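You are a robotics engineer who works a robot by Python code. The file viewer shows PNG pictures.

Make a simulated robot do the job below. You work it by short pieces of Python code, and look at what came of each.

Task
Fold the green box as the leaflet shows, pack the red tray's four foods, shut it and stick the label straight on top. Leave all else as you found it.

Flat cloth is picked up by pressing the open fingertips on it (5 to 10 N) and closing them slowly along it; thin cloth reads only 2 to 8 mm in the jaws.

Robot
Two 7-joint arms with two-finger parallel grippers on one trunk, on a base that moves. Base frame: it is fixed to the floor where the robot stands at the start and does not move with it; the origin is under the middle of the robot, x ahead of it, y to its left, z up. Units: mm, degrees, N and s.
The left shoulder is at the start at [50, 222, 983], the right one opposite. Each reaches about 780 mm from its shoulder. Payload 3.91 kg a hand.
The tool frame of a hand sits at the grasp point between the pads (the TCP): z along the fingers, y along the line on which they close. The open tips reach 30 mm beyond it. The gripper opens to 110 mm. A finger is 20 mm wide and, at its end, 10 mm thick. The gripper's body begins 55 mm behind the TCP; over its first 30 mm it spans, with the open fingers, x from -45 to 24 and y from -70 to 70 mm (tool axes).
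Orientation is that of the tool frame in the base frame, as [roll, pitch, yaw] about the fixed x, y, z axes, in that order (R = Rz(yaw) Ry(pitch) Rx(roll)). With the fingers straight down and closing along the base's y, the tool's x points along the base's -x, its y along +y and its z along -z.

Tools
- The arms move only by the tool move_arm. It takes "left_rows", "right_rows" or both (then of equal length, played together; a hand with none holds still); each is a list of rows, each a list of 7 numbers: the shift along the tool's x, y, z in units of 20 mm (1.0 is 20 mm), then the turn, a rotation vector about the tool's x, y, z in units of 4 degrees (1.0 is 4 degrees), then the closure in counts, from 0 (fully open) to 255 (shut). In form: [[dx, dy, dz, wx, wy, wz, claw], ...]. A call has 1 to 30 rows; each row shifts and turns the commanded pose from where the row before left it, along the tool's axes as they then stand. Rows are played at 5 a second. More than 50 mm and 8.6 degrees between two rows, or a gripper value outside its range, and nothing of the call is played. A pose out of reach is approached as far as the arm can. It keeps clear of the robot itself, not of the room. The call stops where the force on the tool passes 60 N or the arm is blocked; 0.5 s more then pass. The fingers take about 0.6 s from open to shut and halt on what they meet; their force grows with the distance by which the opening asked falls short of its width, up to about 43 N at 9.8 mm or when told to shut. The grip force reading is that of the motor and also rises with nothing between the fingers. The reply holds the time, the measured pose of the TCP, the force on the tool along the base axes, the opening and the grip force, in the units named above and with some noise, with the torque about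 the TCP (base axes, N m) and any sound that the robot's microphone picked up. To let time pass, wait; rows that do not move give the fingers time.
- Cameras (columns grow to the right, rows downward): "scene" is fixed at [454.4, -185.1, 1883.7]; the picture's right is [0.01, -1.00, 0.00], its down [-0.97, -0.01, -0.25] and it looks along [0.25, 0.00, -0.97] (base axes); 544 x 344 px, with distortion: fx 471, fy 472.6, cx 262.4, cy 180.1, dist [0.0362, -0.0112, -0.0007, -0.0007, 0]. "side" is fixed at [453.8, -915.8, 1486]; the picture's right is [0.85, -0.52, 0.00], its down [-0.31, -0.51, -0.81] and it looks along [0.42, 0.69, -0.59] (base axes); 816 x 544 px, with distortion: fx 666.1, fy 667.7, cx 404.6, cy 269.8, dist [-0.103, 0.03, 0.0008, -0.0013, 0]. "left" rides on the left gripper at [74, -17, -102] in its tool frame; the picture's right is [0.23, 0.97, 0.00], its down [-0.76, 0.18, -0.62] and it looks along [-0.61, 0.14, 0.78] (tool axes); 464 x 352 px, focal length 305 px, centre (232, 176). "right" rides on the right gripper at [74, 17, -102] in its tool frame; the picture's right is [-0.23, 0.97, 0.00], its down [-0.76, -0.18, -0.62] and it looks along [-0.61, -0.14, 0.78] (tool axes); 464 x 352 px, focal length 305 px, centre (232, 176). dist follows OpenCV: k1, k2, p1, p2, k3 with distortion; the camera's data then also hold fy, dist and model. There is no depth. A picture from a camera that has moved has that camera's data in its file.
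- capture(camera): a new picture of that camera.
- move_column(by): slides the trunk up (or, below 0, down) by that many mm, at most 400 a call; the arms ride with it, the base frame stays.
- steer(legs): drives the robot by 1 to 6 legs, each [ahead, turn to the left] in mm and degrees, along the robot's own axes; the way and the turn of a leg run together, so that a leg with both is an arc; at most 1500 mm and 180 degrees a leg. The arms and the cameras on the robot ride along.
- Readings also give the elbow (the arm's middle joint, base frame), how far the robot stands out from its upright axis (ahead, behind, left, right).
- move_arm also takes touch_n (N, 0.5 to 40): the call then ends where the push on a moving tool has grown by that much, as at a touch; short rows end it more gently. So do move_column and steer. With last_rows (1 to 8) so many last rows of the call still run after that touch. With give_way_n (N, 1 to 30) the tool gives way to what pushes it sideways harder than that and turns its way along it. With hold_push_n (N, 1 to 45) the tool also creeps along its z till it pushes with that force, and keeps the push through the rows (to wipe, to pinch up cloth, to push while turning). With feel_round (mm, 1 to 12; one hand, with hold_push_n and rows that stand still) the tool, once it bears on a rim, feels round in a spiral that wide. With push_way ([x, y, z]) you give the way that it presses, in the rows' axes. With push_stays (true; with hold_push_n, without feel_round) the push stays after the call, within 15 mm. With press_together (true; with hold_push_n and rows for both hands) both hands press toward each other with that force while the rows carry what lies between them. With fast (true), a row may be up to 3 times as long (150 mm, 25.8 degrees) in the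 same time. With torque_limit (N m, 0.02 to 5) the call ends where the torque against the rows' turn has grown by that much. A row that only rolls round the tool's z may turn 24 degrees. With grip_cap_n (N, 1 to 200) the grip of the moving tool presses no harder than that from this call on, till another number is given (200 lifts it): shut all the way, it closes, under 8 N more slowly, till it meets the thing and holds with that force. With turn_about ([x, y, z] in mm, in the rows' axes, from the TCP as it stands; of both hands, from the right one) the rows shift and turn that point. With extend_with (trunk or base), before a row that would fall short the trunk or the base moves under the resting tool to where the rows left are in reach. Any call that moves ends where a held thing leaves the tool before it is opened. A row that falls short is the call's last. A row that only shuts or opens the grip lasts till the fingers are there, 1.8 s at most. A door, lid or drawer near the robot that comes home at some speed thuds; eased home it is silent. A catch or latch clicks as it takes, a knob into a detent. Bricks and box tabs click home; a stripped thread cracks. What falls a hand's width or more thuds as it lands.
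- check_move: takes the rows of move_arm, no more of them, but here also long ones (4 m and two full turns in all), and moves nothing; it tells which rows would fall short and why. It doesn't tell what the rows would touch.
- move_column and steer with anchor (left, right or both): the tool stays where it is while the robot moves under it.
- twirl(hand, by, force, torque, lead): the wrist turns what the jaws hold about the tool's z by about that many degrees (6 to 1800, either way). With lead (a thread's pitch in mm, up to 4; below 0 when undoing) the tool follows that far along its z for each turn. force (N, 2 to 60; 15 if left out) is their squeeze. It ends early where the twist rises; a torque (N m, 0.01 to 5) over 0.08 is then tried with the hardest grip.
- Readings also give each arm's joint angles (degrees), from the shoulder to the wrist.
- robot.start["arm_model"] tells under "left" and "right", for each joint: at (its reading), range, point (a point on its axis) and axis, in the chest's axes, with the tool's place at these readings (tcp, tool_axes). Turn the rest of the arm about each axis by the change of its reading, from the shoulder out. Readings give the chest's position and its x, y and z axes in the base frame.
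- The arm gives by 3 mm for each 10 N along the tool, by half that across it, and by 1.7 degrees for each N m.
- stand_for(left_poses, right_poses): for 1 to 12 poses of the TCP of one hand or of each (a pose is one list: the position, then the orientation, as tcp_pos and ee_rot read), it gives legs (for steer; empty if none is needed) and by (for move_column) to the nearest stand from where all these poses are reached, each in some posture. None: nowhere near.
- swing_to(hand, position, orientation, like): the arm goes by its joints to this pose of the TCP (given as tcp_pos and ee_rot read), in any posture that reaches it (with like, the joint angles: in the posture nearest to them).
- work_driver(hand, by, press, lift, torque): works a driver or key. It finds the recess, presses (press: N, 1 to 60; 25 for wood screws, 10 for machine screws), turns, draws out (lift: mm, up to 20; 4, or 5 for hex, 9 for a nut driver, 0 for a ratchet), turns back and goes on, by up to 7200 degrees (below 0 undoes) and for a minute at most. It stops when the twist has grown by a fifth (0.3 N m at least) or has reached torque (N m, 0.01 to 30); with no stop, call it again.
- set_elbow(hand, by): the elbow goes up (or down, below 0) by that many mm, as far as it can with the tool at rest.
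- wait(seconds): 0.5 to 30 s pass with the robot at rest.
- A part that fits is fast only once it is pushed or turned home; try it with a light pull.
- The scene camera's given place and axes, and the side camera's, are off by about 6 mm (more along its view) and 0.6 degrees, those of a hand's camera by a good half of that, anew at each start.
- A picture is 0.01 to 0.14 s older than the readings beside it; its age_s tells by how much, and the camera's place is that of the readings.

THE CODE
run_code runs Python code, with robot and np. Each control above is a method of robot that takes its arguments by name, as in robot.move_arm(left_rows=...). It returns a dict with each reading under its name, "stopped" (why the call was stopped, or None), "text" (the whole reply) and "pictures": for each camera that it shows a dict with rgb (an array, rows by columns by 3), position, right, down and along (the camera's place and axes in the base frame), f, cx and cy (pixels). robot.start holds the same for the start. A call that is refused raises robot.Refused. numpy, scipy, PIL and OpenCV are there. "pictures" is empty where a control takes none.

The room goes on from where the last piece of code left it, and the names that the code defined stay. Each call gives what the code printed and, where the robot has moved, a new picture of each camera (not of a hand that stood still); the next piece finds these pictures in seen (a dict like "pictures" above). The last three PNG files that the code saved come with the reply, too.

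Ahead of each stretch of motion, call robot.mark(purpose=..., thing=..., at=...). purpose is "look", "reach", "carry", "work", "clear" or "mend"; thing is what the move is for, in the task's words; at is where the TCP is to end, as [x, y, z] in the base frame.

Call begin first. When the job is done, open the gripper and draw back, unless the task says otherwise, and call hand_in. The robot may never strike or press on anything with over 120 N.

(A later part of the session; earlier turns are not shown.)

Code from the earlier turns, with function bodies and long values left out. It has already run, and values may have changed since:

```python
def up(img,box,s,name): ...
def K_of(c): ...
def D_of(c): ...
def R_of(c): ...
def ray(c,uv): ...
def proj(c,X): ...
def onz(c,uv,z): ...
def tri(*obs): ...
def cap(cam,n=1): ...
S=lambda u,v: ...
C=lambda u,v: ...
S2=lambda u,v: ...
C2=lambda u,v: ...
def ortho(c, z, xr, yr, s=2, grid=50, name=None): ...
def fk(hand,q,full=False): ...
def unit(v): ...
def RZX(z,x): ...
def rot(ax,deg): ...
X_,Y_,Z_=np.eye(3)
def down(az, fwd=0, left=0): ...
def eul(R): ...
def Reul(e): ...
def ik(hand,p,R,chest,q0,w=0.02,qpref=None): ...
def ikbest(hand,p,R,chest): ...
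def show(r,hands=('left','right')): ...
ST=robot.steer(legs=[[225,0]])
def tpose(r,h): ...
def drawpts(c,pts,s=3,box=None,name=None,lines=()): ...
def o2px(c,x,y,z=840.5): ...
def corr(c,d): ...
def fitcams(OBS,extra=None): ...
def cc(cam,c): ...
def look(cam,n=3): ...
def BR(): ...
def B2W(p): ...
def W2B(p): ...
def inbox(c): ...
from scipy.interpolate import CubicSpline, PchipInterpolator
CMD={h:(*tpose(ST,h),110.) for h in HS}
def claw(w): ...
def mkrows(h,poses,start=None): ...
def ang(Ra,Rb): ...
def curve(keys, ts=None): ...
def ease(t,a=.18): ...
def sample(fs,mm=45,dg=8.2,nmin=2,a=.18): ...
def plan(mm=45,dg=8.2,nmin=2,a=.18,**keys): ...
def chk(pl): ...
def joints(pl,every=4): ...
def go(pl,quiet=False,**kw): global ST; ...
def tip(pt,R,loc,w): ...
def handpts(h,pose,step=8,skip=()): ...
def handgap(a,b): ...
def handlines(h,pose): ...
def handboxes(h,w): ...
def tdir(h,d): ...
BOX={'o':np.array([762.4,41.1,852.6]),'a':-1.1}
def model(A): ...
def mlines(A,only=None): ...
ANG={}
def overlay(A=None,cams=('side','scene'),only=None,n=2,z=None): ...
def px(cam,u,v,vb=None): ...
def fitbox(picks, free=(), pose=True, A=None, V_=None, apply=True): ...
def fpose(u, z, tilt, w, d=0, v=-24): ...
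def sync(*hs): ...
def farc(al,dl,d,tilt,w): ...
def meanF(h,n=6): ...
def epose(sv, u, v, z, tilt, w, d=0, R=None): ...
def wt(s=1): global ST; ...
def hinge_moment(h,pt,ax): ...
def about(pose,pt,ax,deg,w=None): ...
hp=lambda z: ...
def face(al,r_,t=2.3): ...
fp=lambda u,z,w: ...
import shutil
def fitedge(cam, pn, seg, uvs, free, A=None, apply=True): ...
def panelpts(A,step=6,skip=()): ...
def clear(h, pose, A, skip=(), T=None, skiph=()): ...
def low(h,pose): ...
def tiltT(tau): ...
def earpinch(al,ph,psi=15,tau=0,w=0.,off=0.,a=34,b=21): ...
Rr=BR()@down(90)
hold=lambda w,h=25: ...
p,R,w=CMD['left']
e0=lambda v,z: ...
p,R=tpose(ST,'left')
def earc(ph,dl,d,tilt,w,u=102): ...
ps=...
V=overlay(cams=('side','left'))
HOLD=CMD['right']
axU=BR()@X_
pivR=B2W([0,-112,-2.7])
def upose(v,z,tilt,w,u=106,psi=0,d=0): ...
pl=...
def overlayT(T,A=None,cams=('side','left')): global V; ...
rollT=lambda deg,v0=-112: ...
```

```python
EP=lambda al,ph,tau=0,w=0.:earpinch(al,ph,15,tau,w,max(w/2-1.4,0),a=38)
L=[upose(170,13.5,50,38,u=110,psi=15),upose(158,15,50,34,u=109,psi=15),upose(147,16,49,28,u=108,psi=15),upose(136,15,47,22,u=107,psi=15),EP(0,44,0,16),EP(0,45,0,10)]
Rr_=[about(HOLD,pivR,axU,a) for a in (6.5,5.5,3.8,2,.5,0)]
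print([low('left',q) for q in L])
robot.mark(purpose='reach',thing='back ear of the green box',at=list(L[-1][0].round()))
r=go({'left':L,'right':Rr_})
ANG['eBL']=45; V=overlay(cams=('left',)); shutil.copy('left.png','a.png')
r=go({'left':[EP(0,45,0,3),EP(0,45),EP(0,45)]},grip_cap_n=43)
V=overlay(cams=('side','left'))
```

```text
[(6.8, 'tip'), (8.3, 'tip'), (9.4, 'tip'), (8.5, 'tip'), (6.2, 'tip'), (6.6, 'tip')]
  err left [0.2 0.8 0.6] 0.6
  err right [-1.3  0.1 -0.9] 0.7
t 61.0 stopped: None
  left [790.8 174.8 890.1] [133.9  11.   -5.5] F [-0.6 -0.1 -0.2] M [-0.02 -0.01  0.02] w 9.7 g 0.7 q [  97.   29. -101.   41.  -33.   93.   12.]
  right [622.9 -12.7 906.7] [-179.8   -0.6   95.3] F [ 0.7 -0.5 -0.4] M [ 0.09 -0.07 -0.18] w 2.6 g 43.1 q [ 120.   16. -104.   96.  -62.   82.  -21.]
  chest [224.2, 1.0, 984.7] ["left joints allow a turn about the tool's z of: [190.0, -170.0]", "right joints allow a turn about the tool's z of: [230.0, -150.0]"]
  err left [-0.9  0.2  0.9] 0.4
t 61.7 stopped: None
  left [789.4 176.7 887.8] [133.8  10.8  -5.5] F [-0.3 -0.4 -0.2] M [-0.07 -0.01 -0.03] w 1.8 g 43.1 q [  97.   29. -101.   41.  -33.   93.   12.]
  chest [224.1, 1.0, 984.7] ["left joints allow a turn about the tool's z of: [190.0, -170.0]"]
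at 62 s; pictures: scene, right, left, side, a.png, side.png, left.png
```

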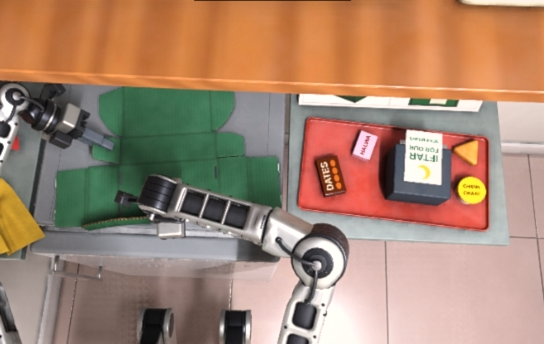

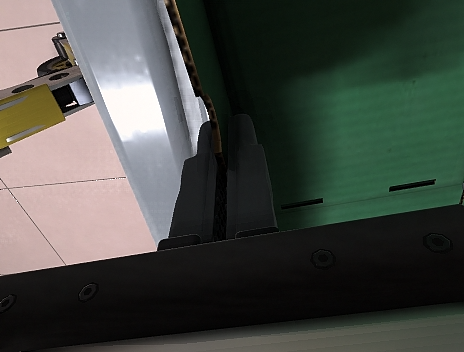

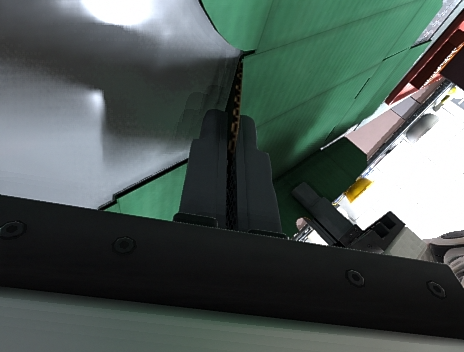

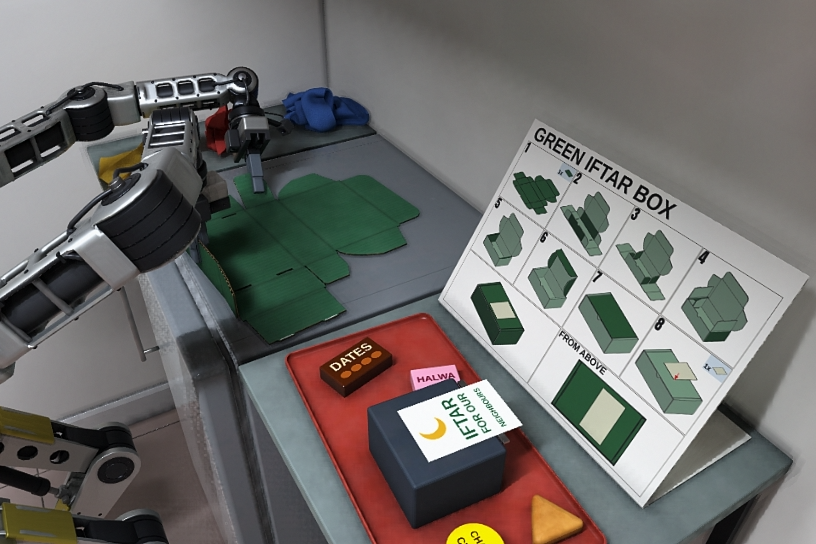

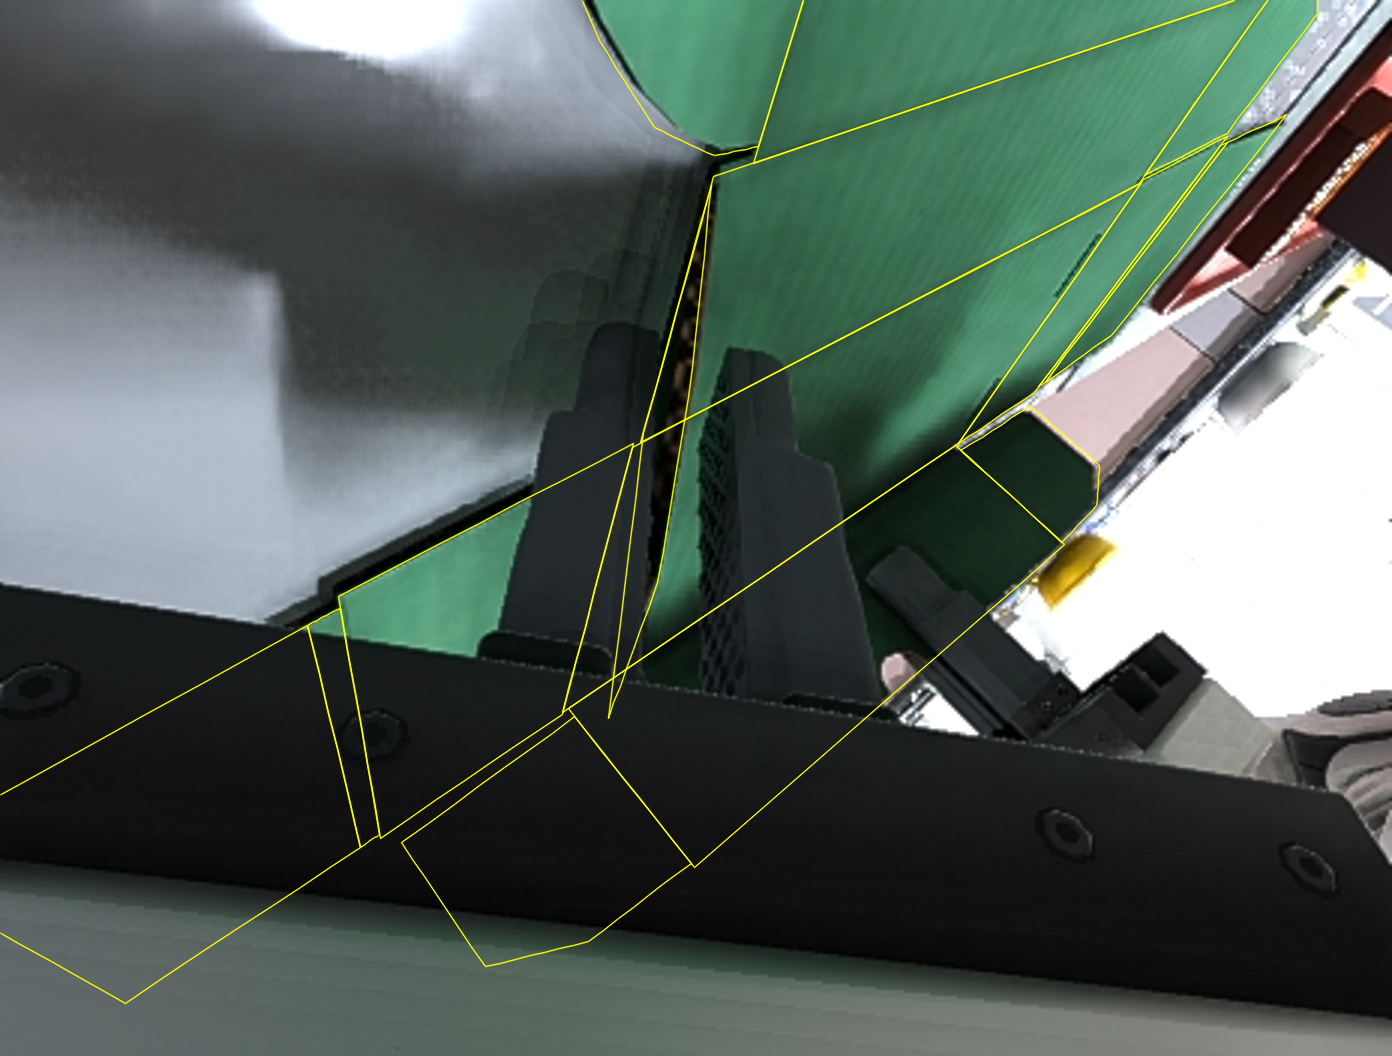

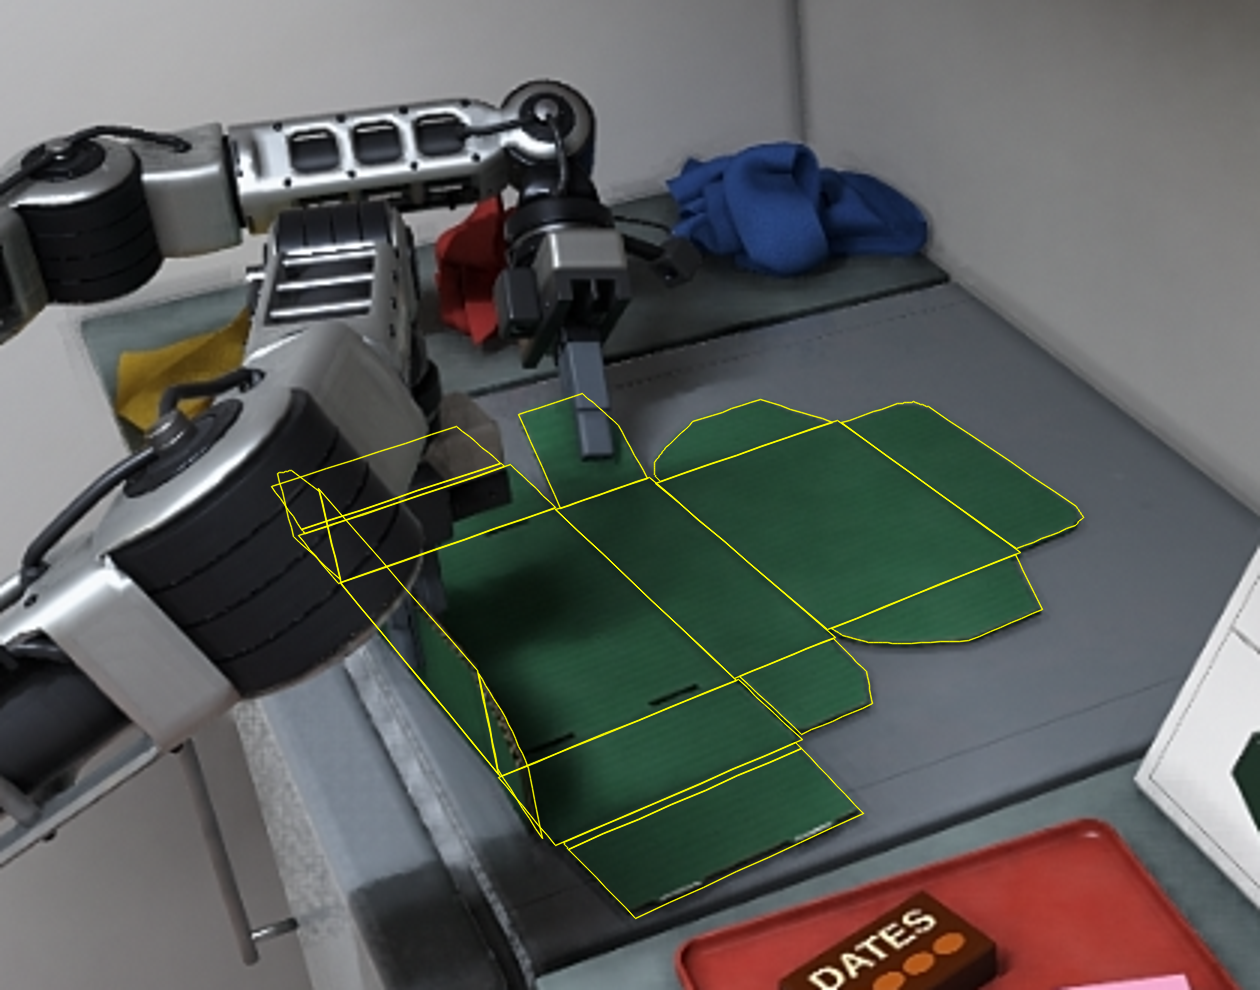

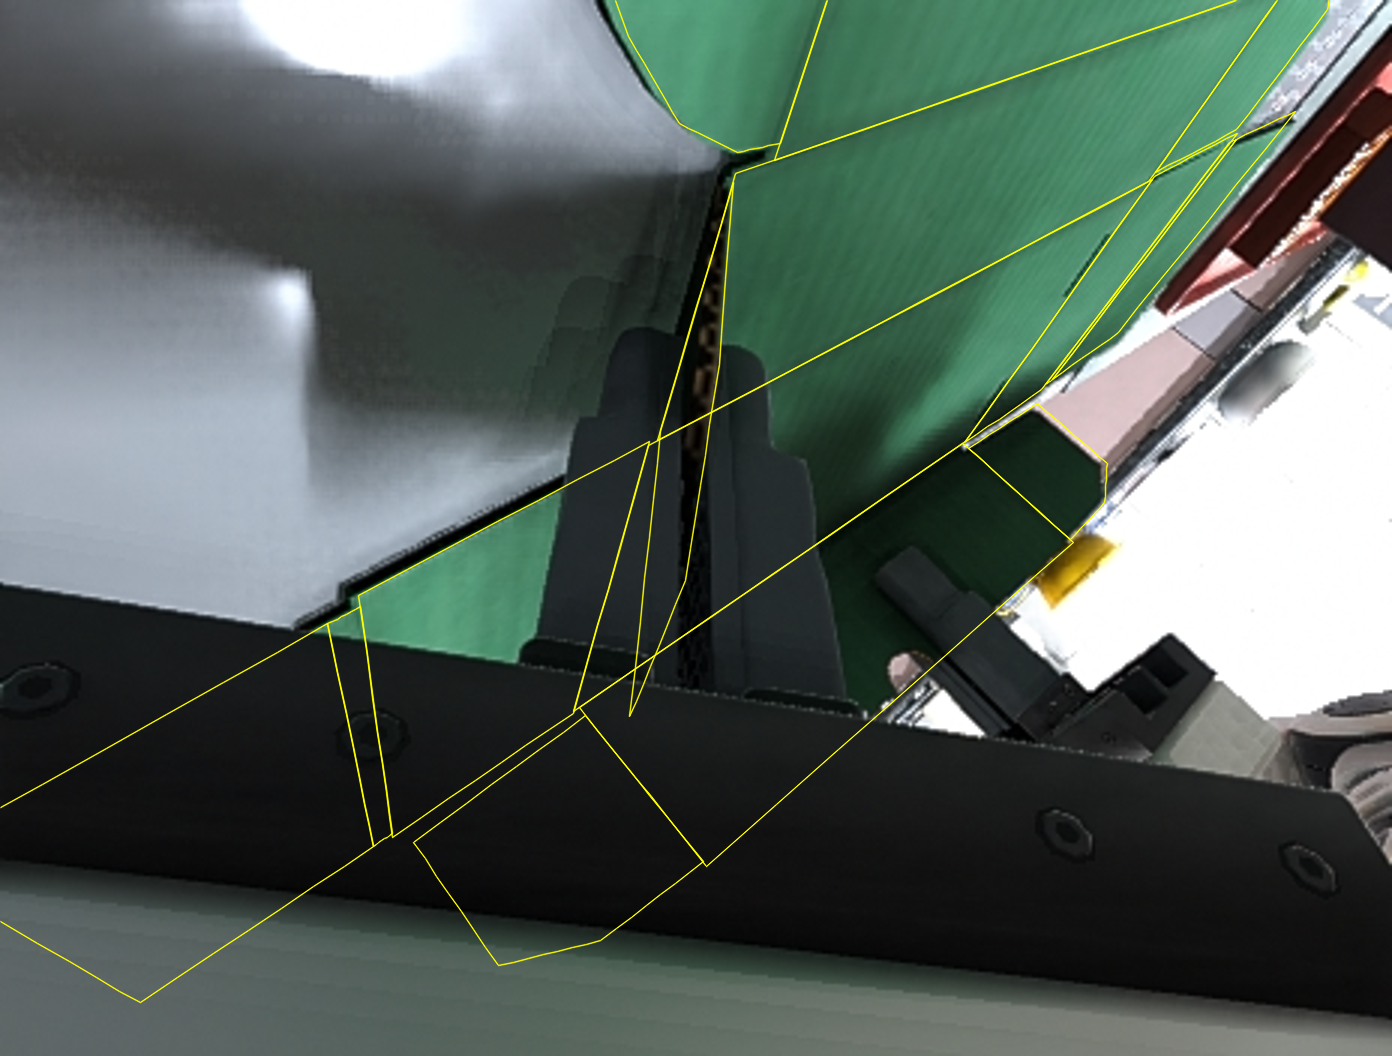

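```python
KEY=np.array([(0,45,0),(15,42,0),(35,34,0),(60,23,1),(85,11,7),(105,2,13),(125,-6,18),(142,-11,22)],float)
kf=PchipInterpolator(KEY[:,0],KEY[:,1:])
def backroll(al): ph,tau=kf(al); return EP(al,ph,tau)
pl=sample({'left':lambda s:backroll(70*s)},mm=30,dg=6.5)
chk(pl); print([low('left',q)[0] for q in pl['left']])
robot.mark(purpose='work',thing='back wall of the green box',at=list(pl['left'][-1][0].round()))
r=go(pl); show(ST,('right',))
ANG['B']=70; ANG['eBL']=float(kf(70)[0]); overlayT(tiltT(float(kf(70)[1])),cams=('side','scene'))
```

```text
16 rows: every row is in reach
[8.3, 10.4, 13.9, 16.5, 18.2, 19.6, 20.8, 21.9, 23.2, 24.6, 26.2, 27.7, 27.2, 28.3, 29.7, 30.3]
  err left [ 0.3 -2.4  1.2] 0.9
t 65.2 stopped: None
  left [743.6 181.2 908.3] [139.4 -63.1 -28. ] F [-1.3 -0.7  0.2] M [-0.02  0.26 -0.11] w 1.8 g 42.8 q [ 83.  63. -83.  92. -32.  46. -50.]
  chest [224.2, 0.9, 985.1] ["left joints allow a turn about the tool's z of: [130.0, -260.0]"]
t 65.2 stopped: None
  right [623.3 -12.5 906.7] [-180.     0.    95.7] F [ 1.6 -0.6  0.3] M [ 0.02 -0.18 -0.17] w 2.6 g 42.9 q [ 120.   16. -104.   96.  -62.   82.  -21.]
  chest [224.2, 0.9, 985.1] ["left joints allow a turn about the tool's z of: [130.0, -260.0]"]
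at 65 s; pictures: scene, left, side, side.png, scene.png
```

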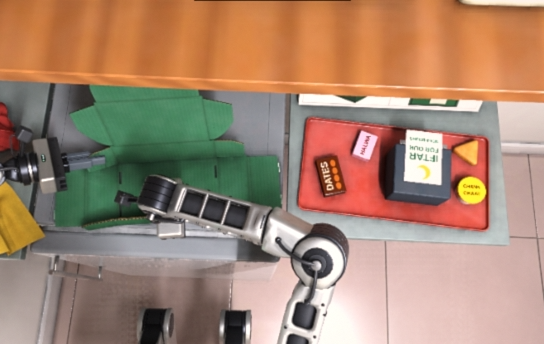

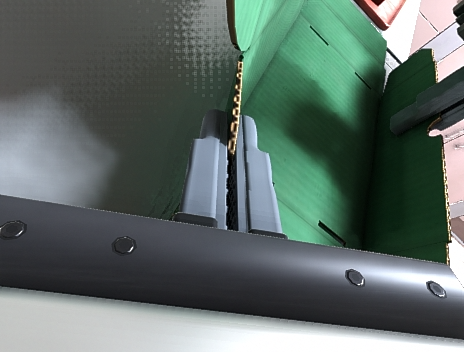

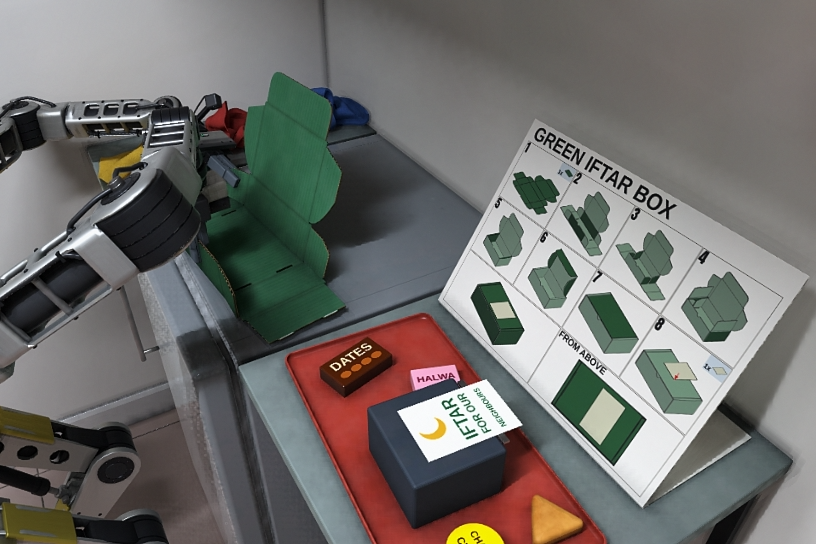

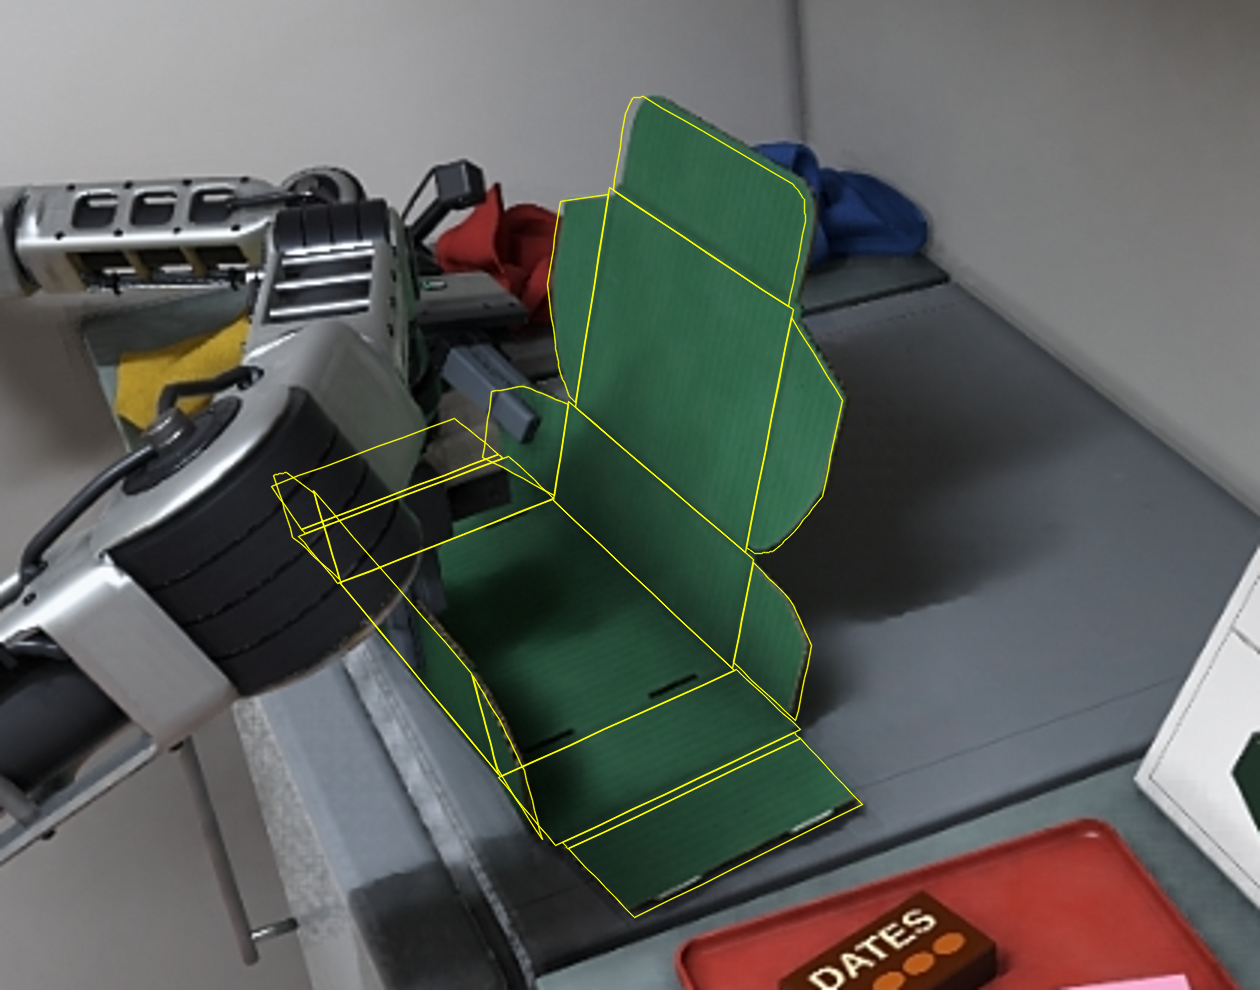

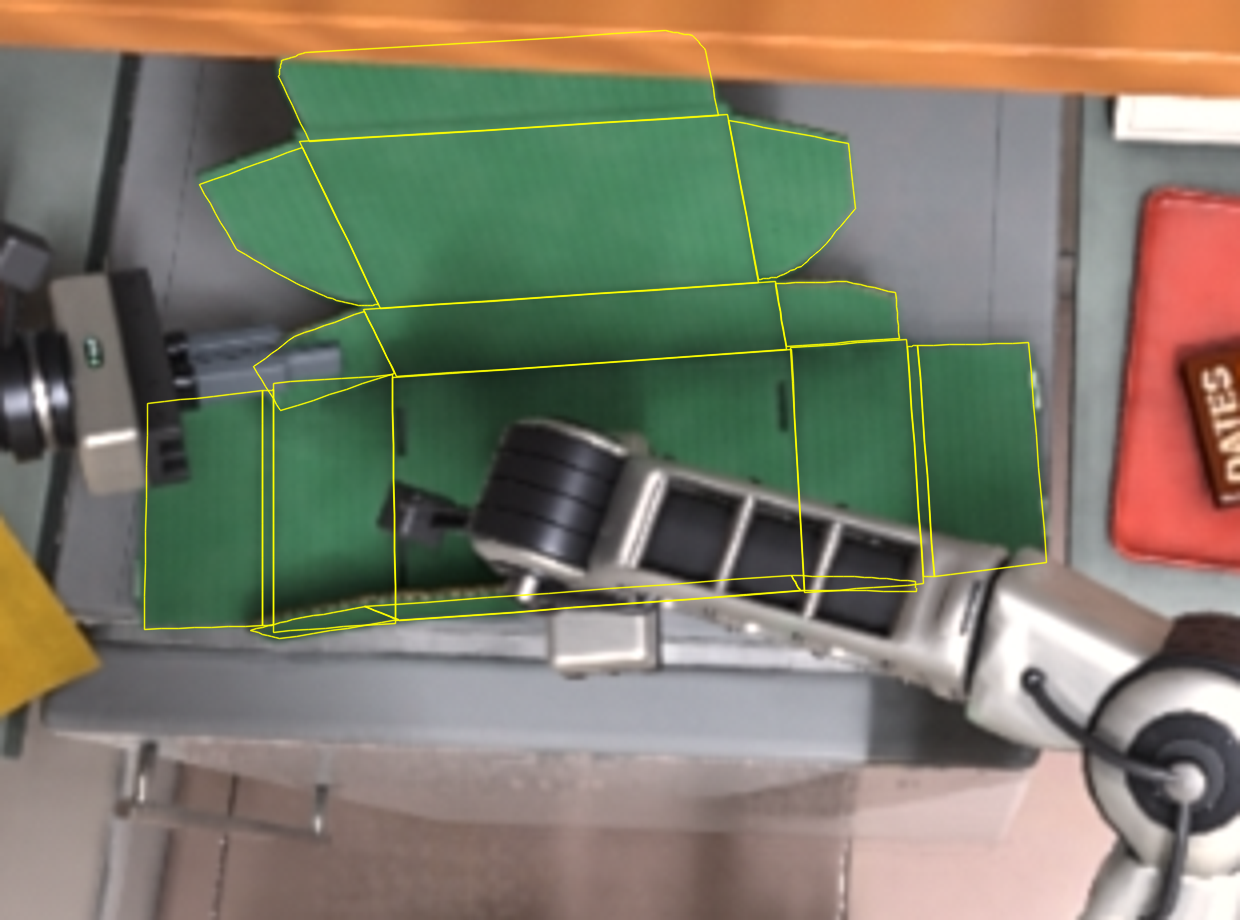

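```python
def bt(u,v,h,R,w=0.): return tip(B2W([u,v,h]),BR()@R,[0,0,30],w)
p,R,_=CMD['right']
pl=plan(right=[(p+[-2,0,8],R,26),(p+[-4,-8,52],R,24),bt(-45,-120,100,down(55,5,20),10),bt(30,-200,100,down(15,10,42),0),bt(85,-212,85,down(0,12,50),0)],mm=40)
pl['right']=[(p,R,14.)]+pl['right']
A_=dict(ANG,F=82)
print([clear('right',q,A_)[0] for q in pl['right'][1::2]]); chk(pl)
for al in (90,110,125,142):
    ph,tau=kf(al); print(al,clear('right',pl['right'][-1],dict(A_,B=al),T=tiltT(tau)))
robot.mark(purpose='clear',thing='front wall of the green box',at=list(pl['right'][-1][0].round()))
r=go(pl); show(ST,('left',))
ANG['F']=81; overlayT(tiltT(float(kf(70)[1])),cams=('side','scene'))
```

```text
[(-7.4, 'F', 'fing'), (4.5, 'F', 'tip'), (18.6, 'F', 'tip'), (25.9, 'F', 'tip'), (31.0, 'F', 'tip'), (39.1, 'F', 'tip'), (51.5, 'eFR', 'tip'), (68.5, 'eFR', 'tip'), (86.7, 'eBR', 'tip'), (73.6, 'eBR', 'tip'), (60.0, 'eBR', 'tip'), (54.0, 'eBR', 'tip')]
25 rows: every row is in reach
90 [(39.6, 'eBR', 'tip'), (57.8, 'iR', 'tip'), (65.7, 'sR', 'tip')]
110 [(45.6, 'iR', 'tip'), (48.9, 'eBR', 'tip'), (55.2, 'sR', 'tip')]
125 [(39.0, 'iR', 'tip'), (49.7, 'sR', 'tip'), (51.9, 'oR', 'tip')]
142 [(33.2, 'iR', 'tip'), (45.2, 'sR', 'tip'), (47.2, 'oR', 'tip')]
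  err right [-1.5  0.7 -0.4] 0.4
t 70.8 stopped: None
  right [ 790.  -205.1  956.1] [-129.4   -7.4   -4. ] F [-0.3 -0.7  0.2] M [-0.01  0.01  0.02] w 0.1 g 33.4 q [ 108.   46. -105.   65.  -31.   72.   12.]
  chest [224.1, 1.0, 984.3] ["right joints allow a turn about the tool's z of: [180.0, -190.0]"]
t 70.8 stopped: None
  left [743.7 181.3 908.6] [139.5 -63.1 -27.8] F [-0.2  0.   0.8] M [ 0.01  0.23 -0.01] w 1.8 g 42.7 q [ 83.  63. -83.  92. -32.  46. -50.]
  chest [224.1, 1.0, 984.3] ["right joints allow a turn about the tool's z of: [180.0, -190.0]"]
at 71 s; pictures: scene, right, side, side.png, scene.png
```

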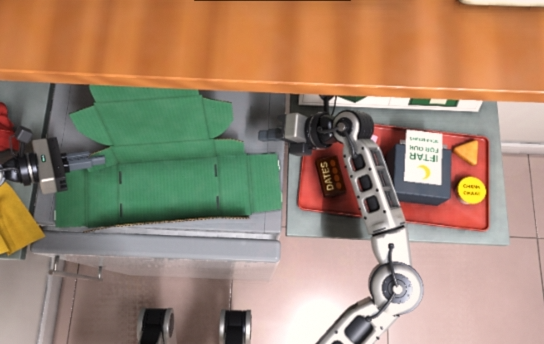

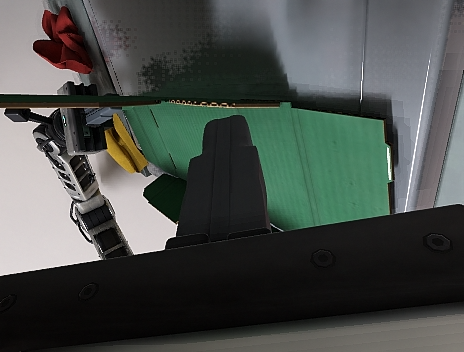

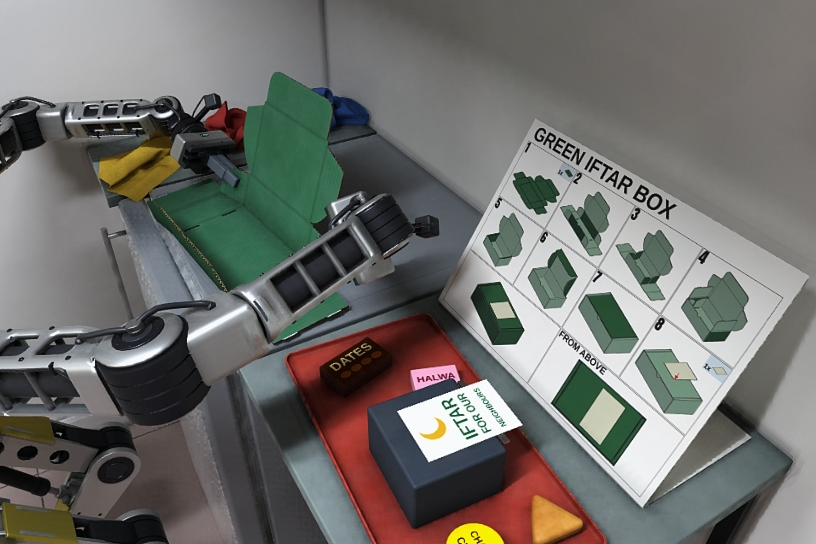

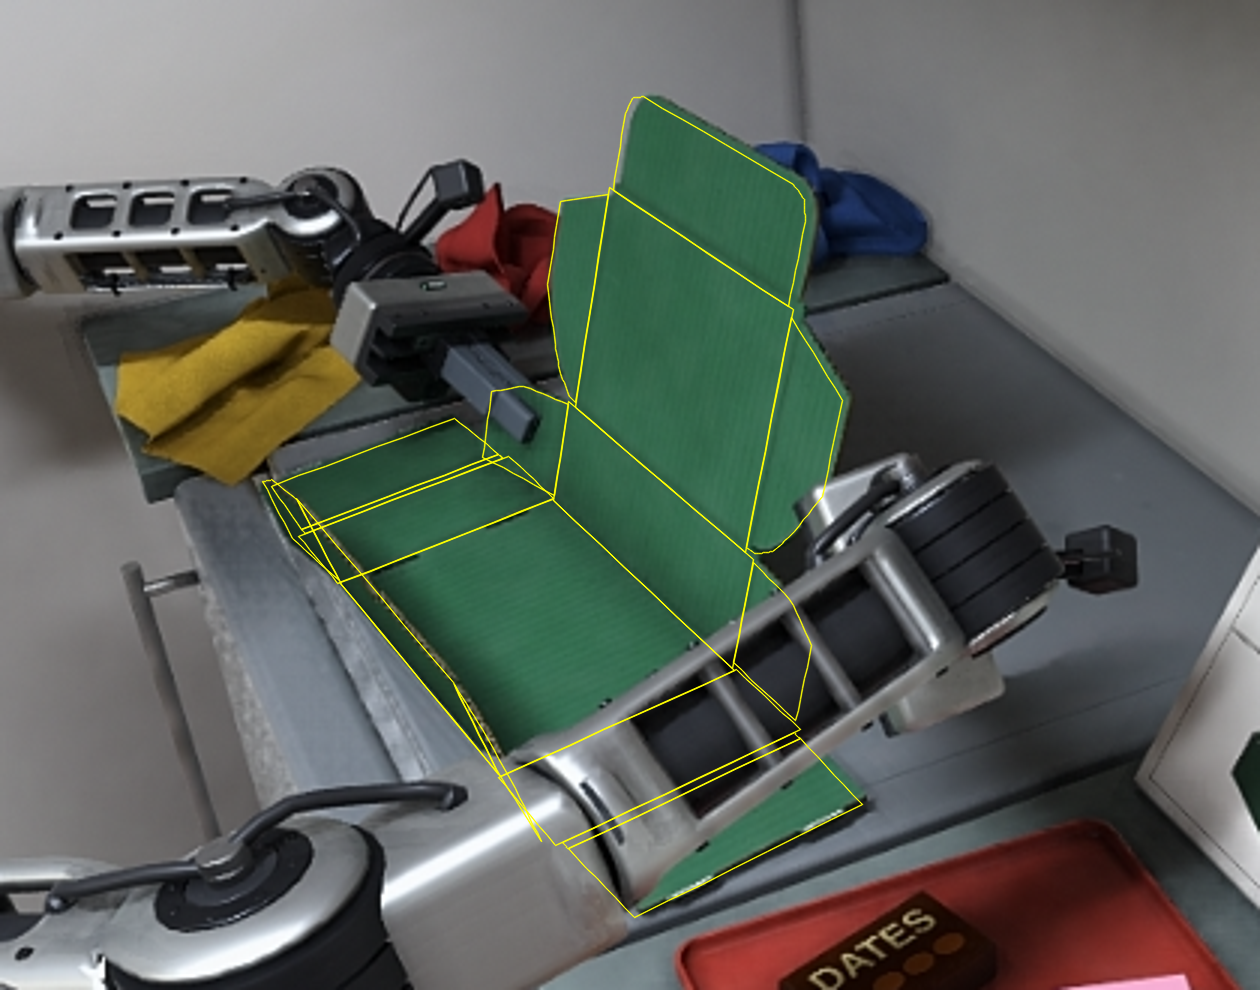

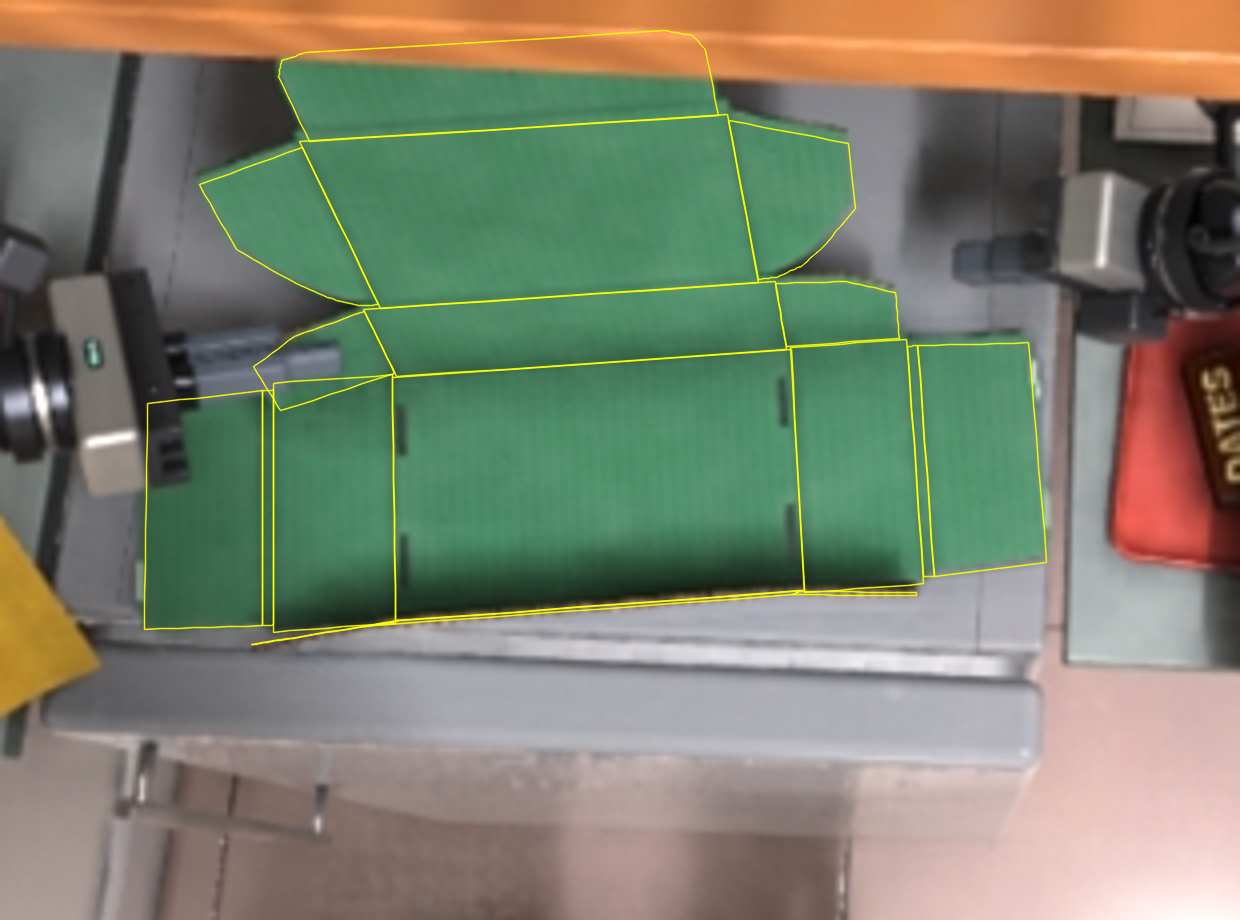

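```python
pl=sample({'left':lambda s:backroll(70+72*s)},mm=30,dg=7)
chk(pl); print([low('left',q)[0] for q in pl['left']])
robot.mark(purpose='work',thing='back wall of the green box',at=list(pl['left'][-1][0].round()))
r=go(pl); wt(2); show(ST,('left',))
ANG['B']=142; ANG['eBL']=float(kf(142)[0]); overlayT(tiltT(22),cams=('side','scene','right'))
```

```text
18 rows: every row is in reach
[30.8, 32.2, 33.2, 35.3, 35.3, 34.6, 34.9, 33.9, 32.8, 32.3, 32.5, 33.2, 34.3, 35.6, 37.1, 38.4, 39.2, 39.4]
  err left [ 0.1 -0.8  0.9] 1.0
t 74.7 stopped: None
  left [691.9 178.7 928. ] [-104.6  -13.6 -159.5] F [-2.  -0.6  3.9] M [-0.13  0.41  0.03] w 2.3 g 43.4 q [  65.   69.  -61.  105.  -36.   45. -140.]
  chest [222.0, 0.3, 981.6] ["left joints allow a turn about the tool's z of: [50.0, -350.0]"]
t 76.9 stopped: None
  left [691.7 179.1 927.1] [-104.7  -13.5 -159.5] F [-2.  -0.2  2.6] M [-0.09  0.25 -0.06] w 2.1 g 42.9 q [  65.   69.  -61.  105.  -36.   45. -140.]
  chest [222.1, 0.3, 981.6] []
at 77 s; pictures: scene, left, side, side.png, scene.png, right.png
```

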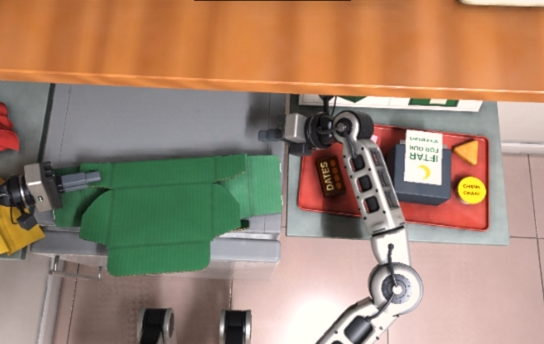

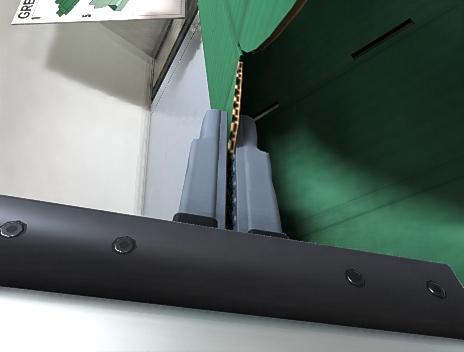

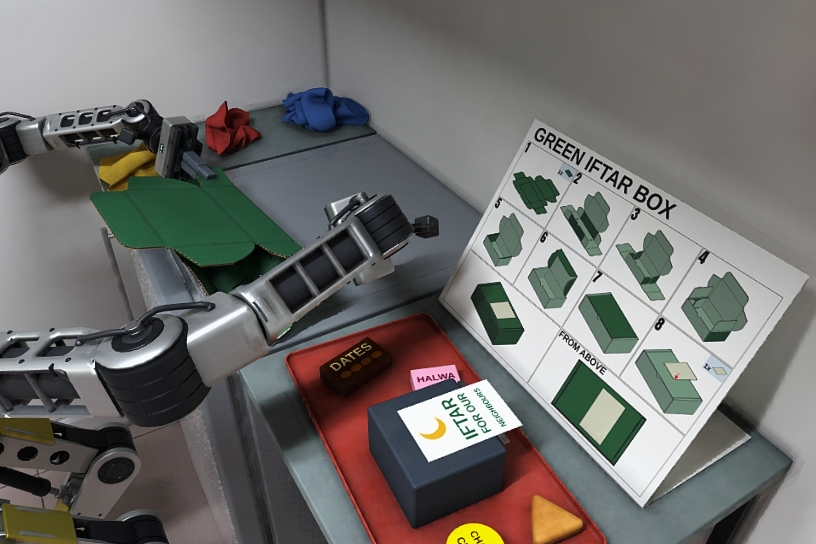

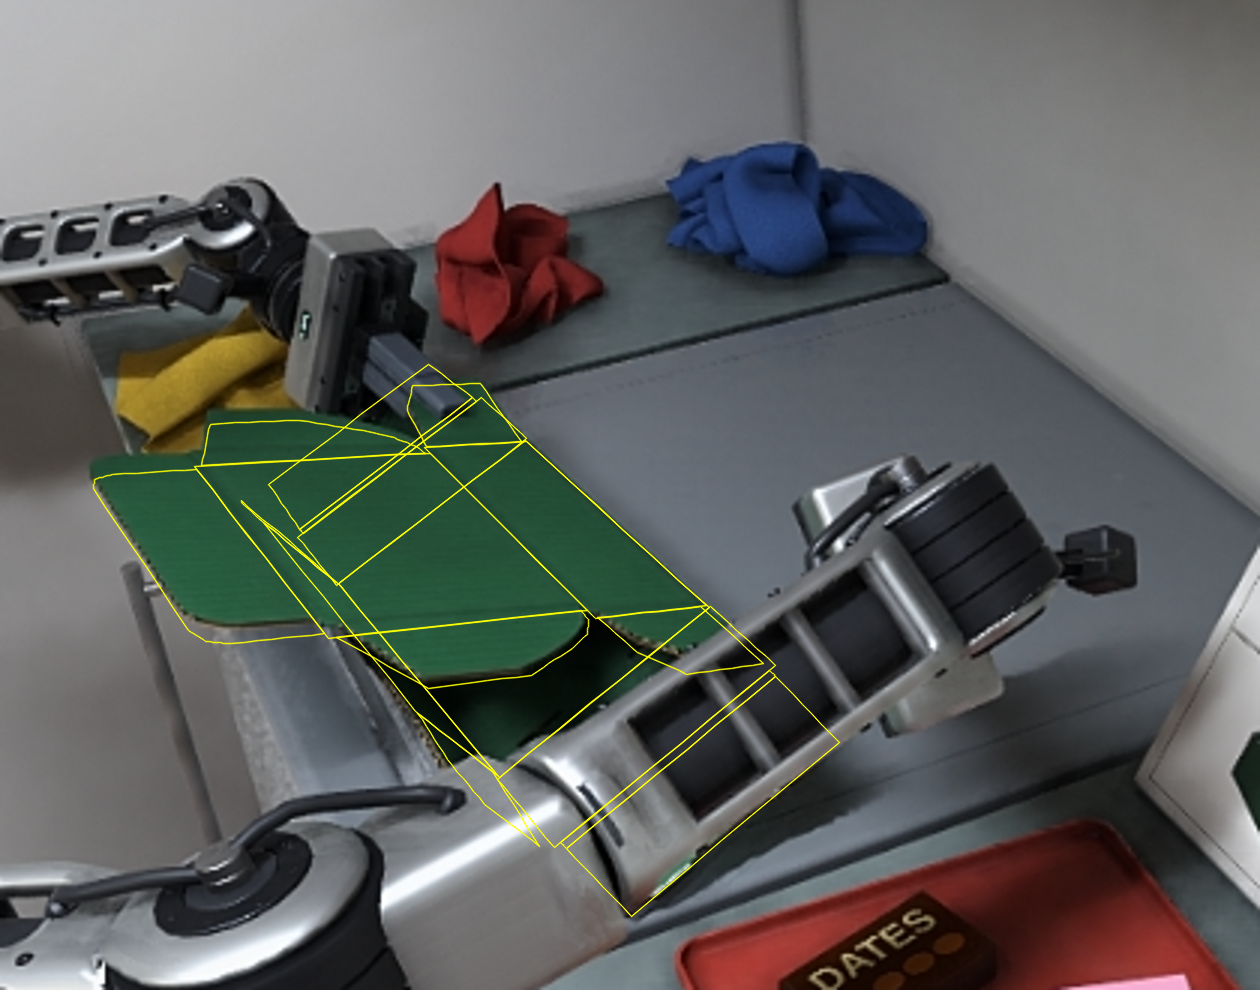

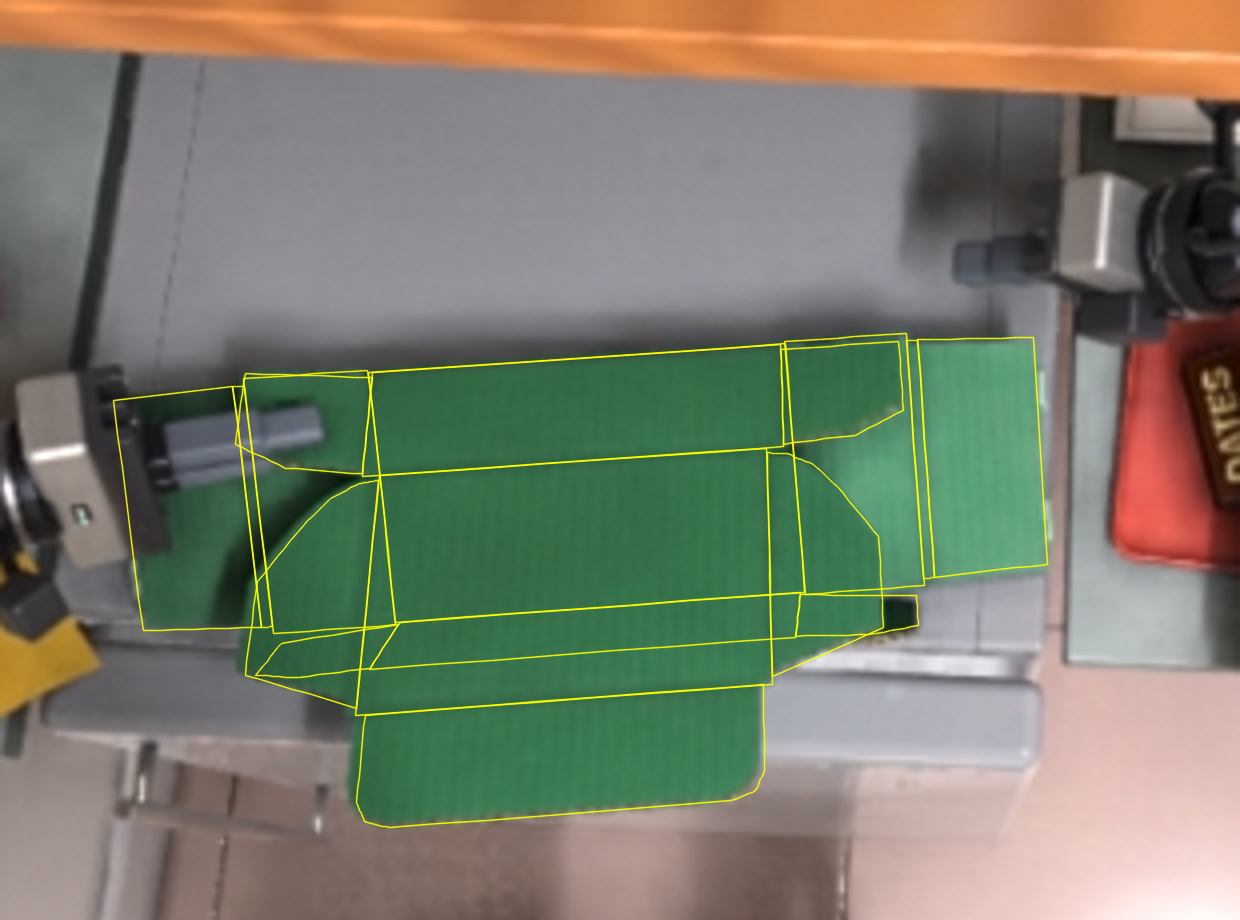

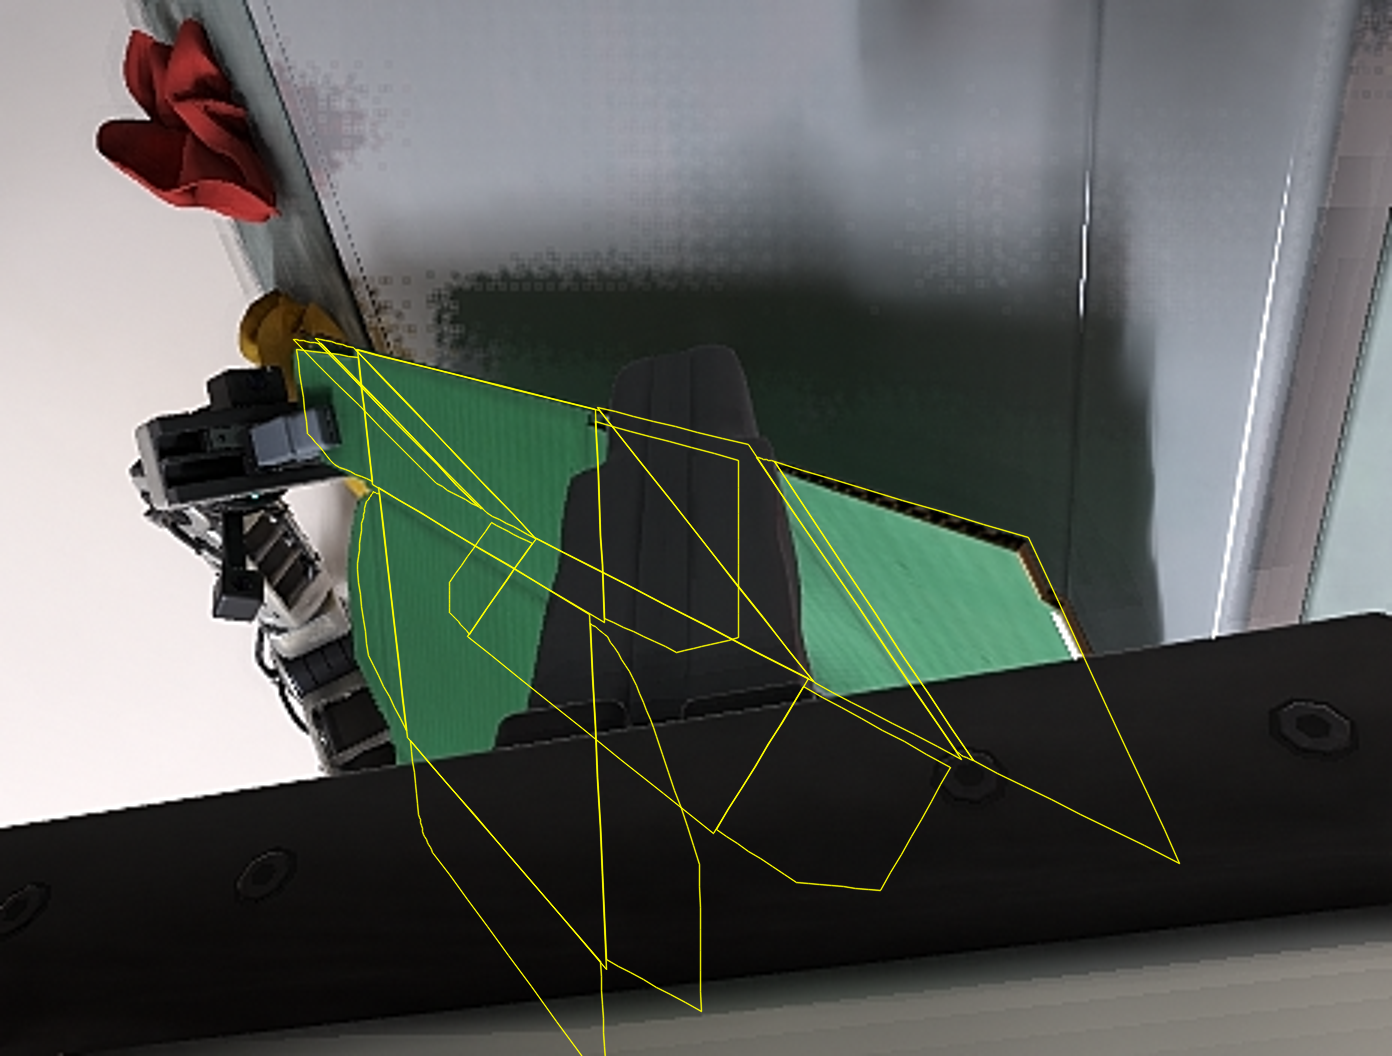

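```python
wt(2.5); show(ST,('left',))
K2=np.array([(78,20,0),(88,14,5),(105,3,12.5),(125,-6,18),(142,-11,22)],float); kf2=PchipInterpolator(K2[:,0],K2[:,1:])
def unroll(al): ph,tau=kf2(al); return EP(al,ph,tau)
pl=sample({'left':lambda s:unroll(142-64*s)},mm=30,dg=8)
chk(pl); print([low('left',q)[0] for q in pl['left']],clear('left',pl['left'][-1],dict(ANG,B=78,eBL=20),skip=('eBL',)))
robot.mark(purpose='work',thing='back wall of the green box',at=list(pl['left'][-1][0].round()))
r=go(pl)
p,R,_=CMD['left']
robot.mark(purpose='clear',thing='back ear of the green box',at=list((p+R@[0,0,-45]+[0,0,25]).round()))
r=go({'left':[(p,R,14.),(p,R,28.),(p+R@[0,0,-12]+[0,0,5],R,32.),(p+R@[0,0,-32]+[0,0,16],R,34.),(p+R@[0,0,-48]+[0,0,32],R,34.)]})
ANG.update(B=78,eBL=12); V=overlay(cams=('side','scene','right'))
```

```text
t 79.4 stopped: None
  left [691.7 179.1 927.1] [-104.7  -13.5 -159.5] F [-1.  -0.4  1.3] M [-0.06  0.28 -0.04] w 2.1 g 43.3 q [  65.   69.  -61.  105.  -36.   45. -140.]
  chest [222.1, 0.4, 981.6] []
16 rows: every row is in reach
[39.2, 38.4, 37.1, 35.5, 34.0, 32.8, 31.9, 31.4, 31.4, 31.7, 30.6, 29.7, 30.0, 26.9, 25.5, 25.1] [(17.6, 'B', 'tip'), (22.6, 'iL', 'rear'), (25.9, 'fL', 'tip')]
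  err left [1.9 1.5 0.7] 0.7
t 82.8 stopped: None
  left [739.7 184.1 901.3] [147.  -68.  -33.2] F [0.  0.4 1.5] M [-0.26 -0.06  0.  ] w 2.1 g 43.1 q [ 78.  65. -80.  97. -34.  41. -54.]
  chest [223.2, 0.3, 986.2] ["left joints allow a turn about the tool's z of: [130.0, -260.0]"]
  err left [-0.2  0.7  1.1] 0.4
t 85.0 stopped: None
  left [720.5 225.4 949.2] [148.3 -67.5 -34.3] F [-0.4 -1.  -0.1] M [-0.01  0.01 -0.02] w 34.1 g 0.1 q [ 85.  72. -79.  98. -33.  48. -51.]
  chest [223.7, -0.1, 986.6] ["left joints allow a turn about the tool's z of: [130.0, -250.0]"]
at 85 s; pictures: scene, left, side, side.png, scene.png, right.png
```

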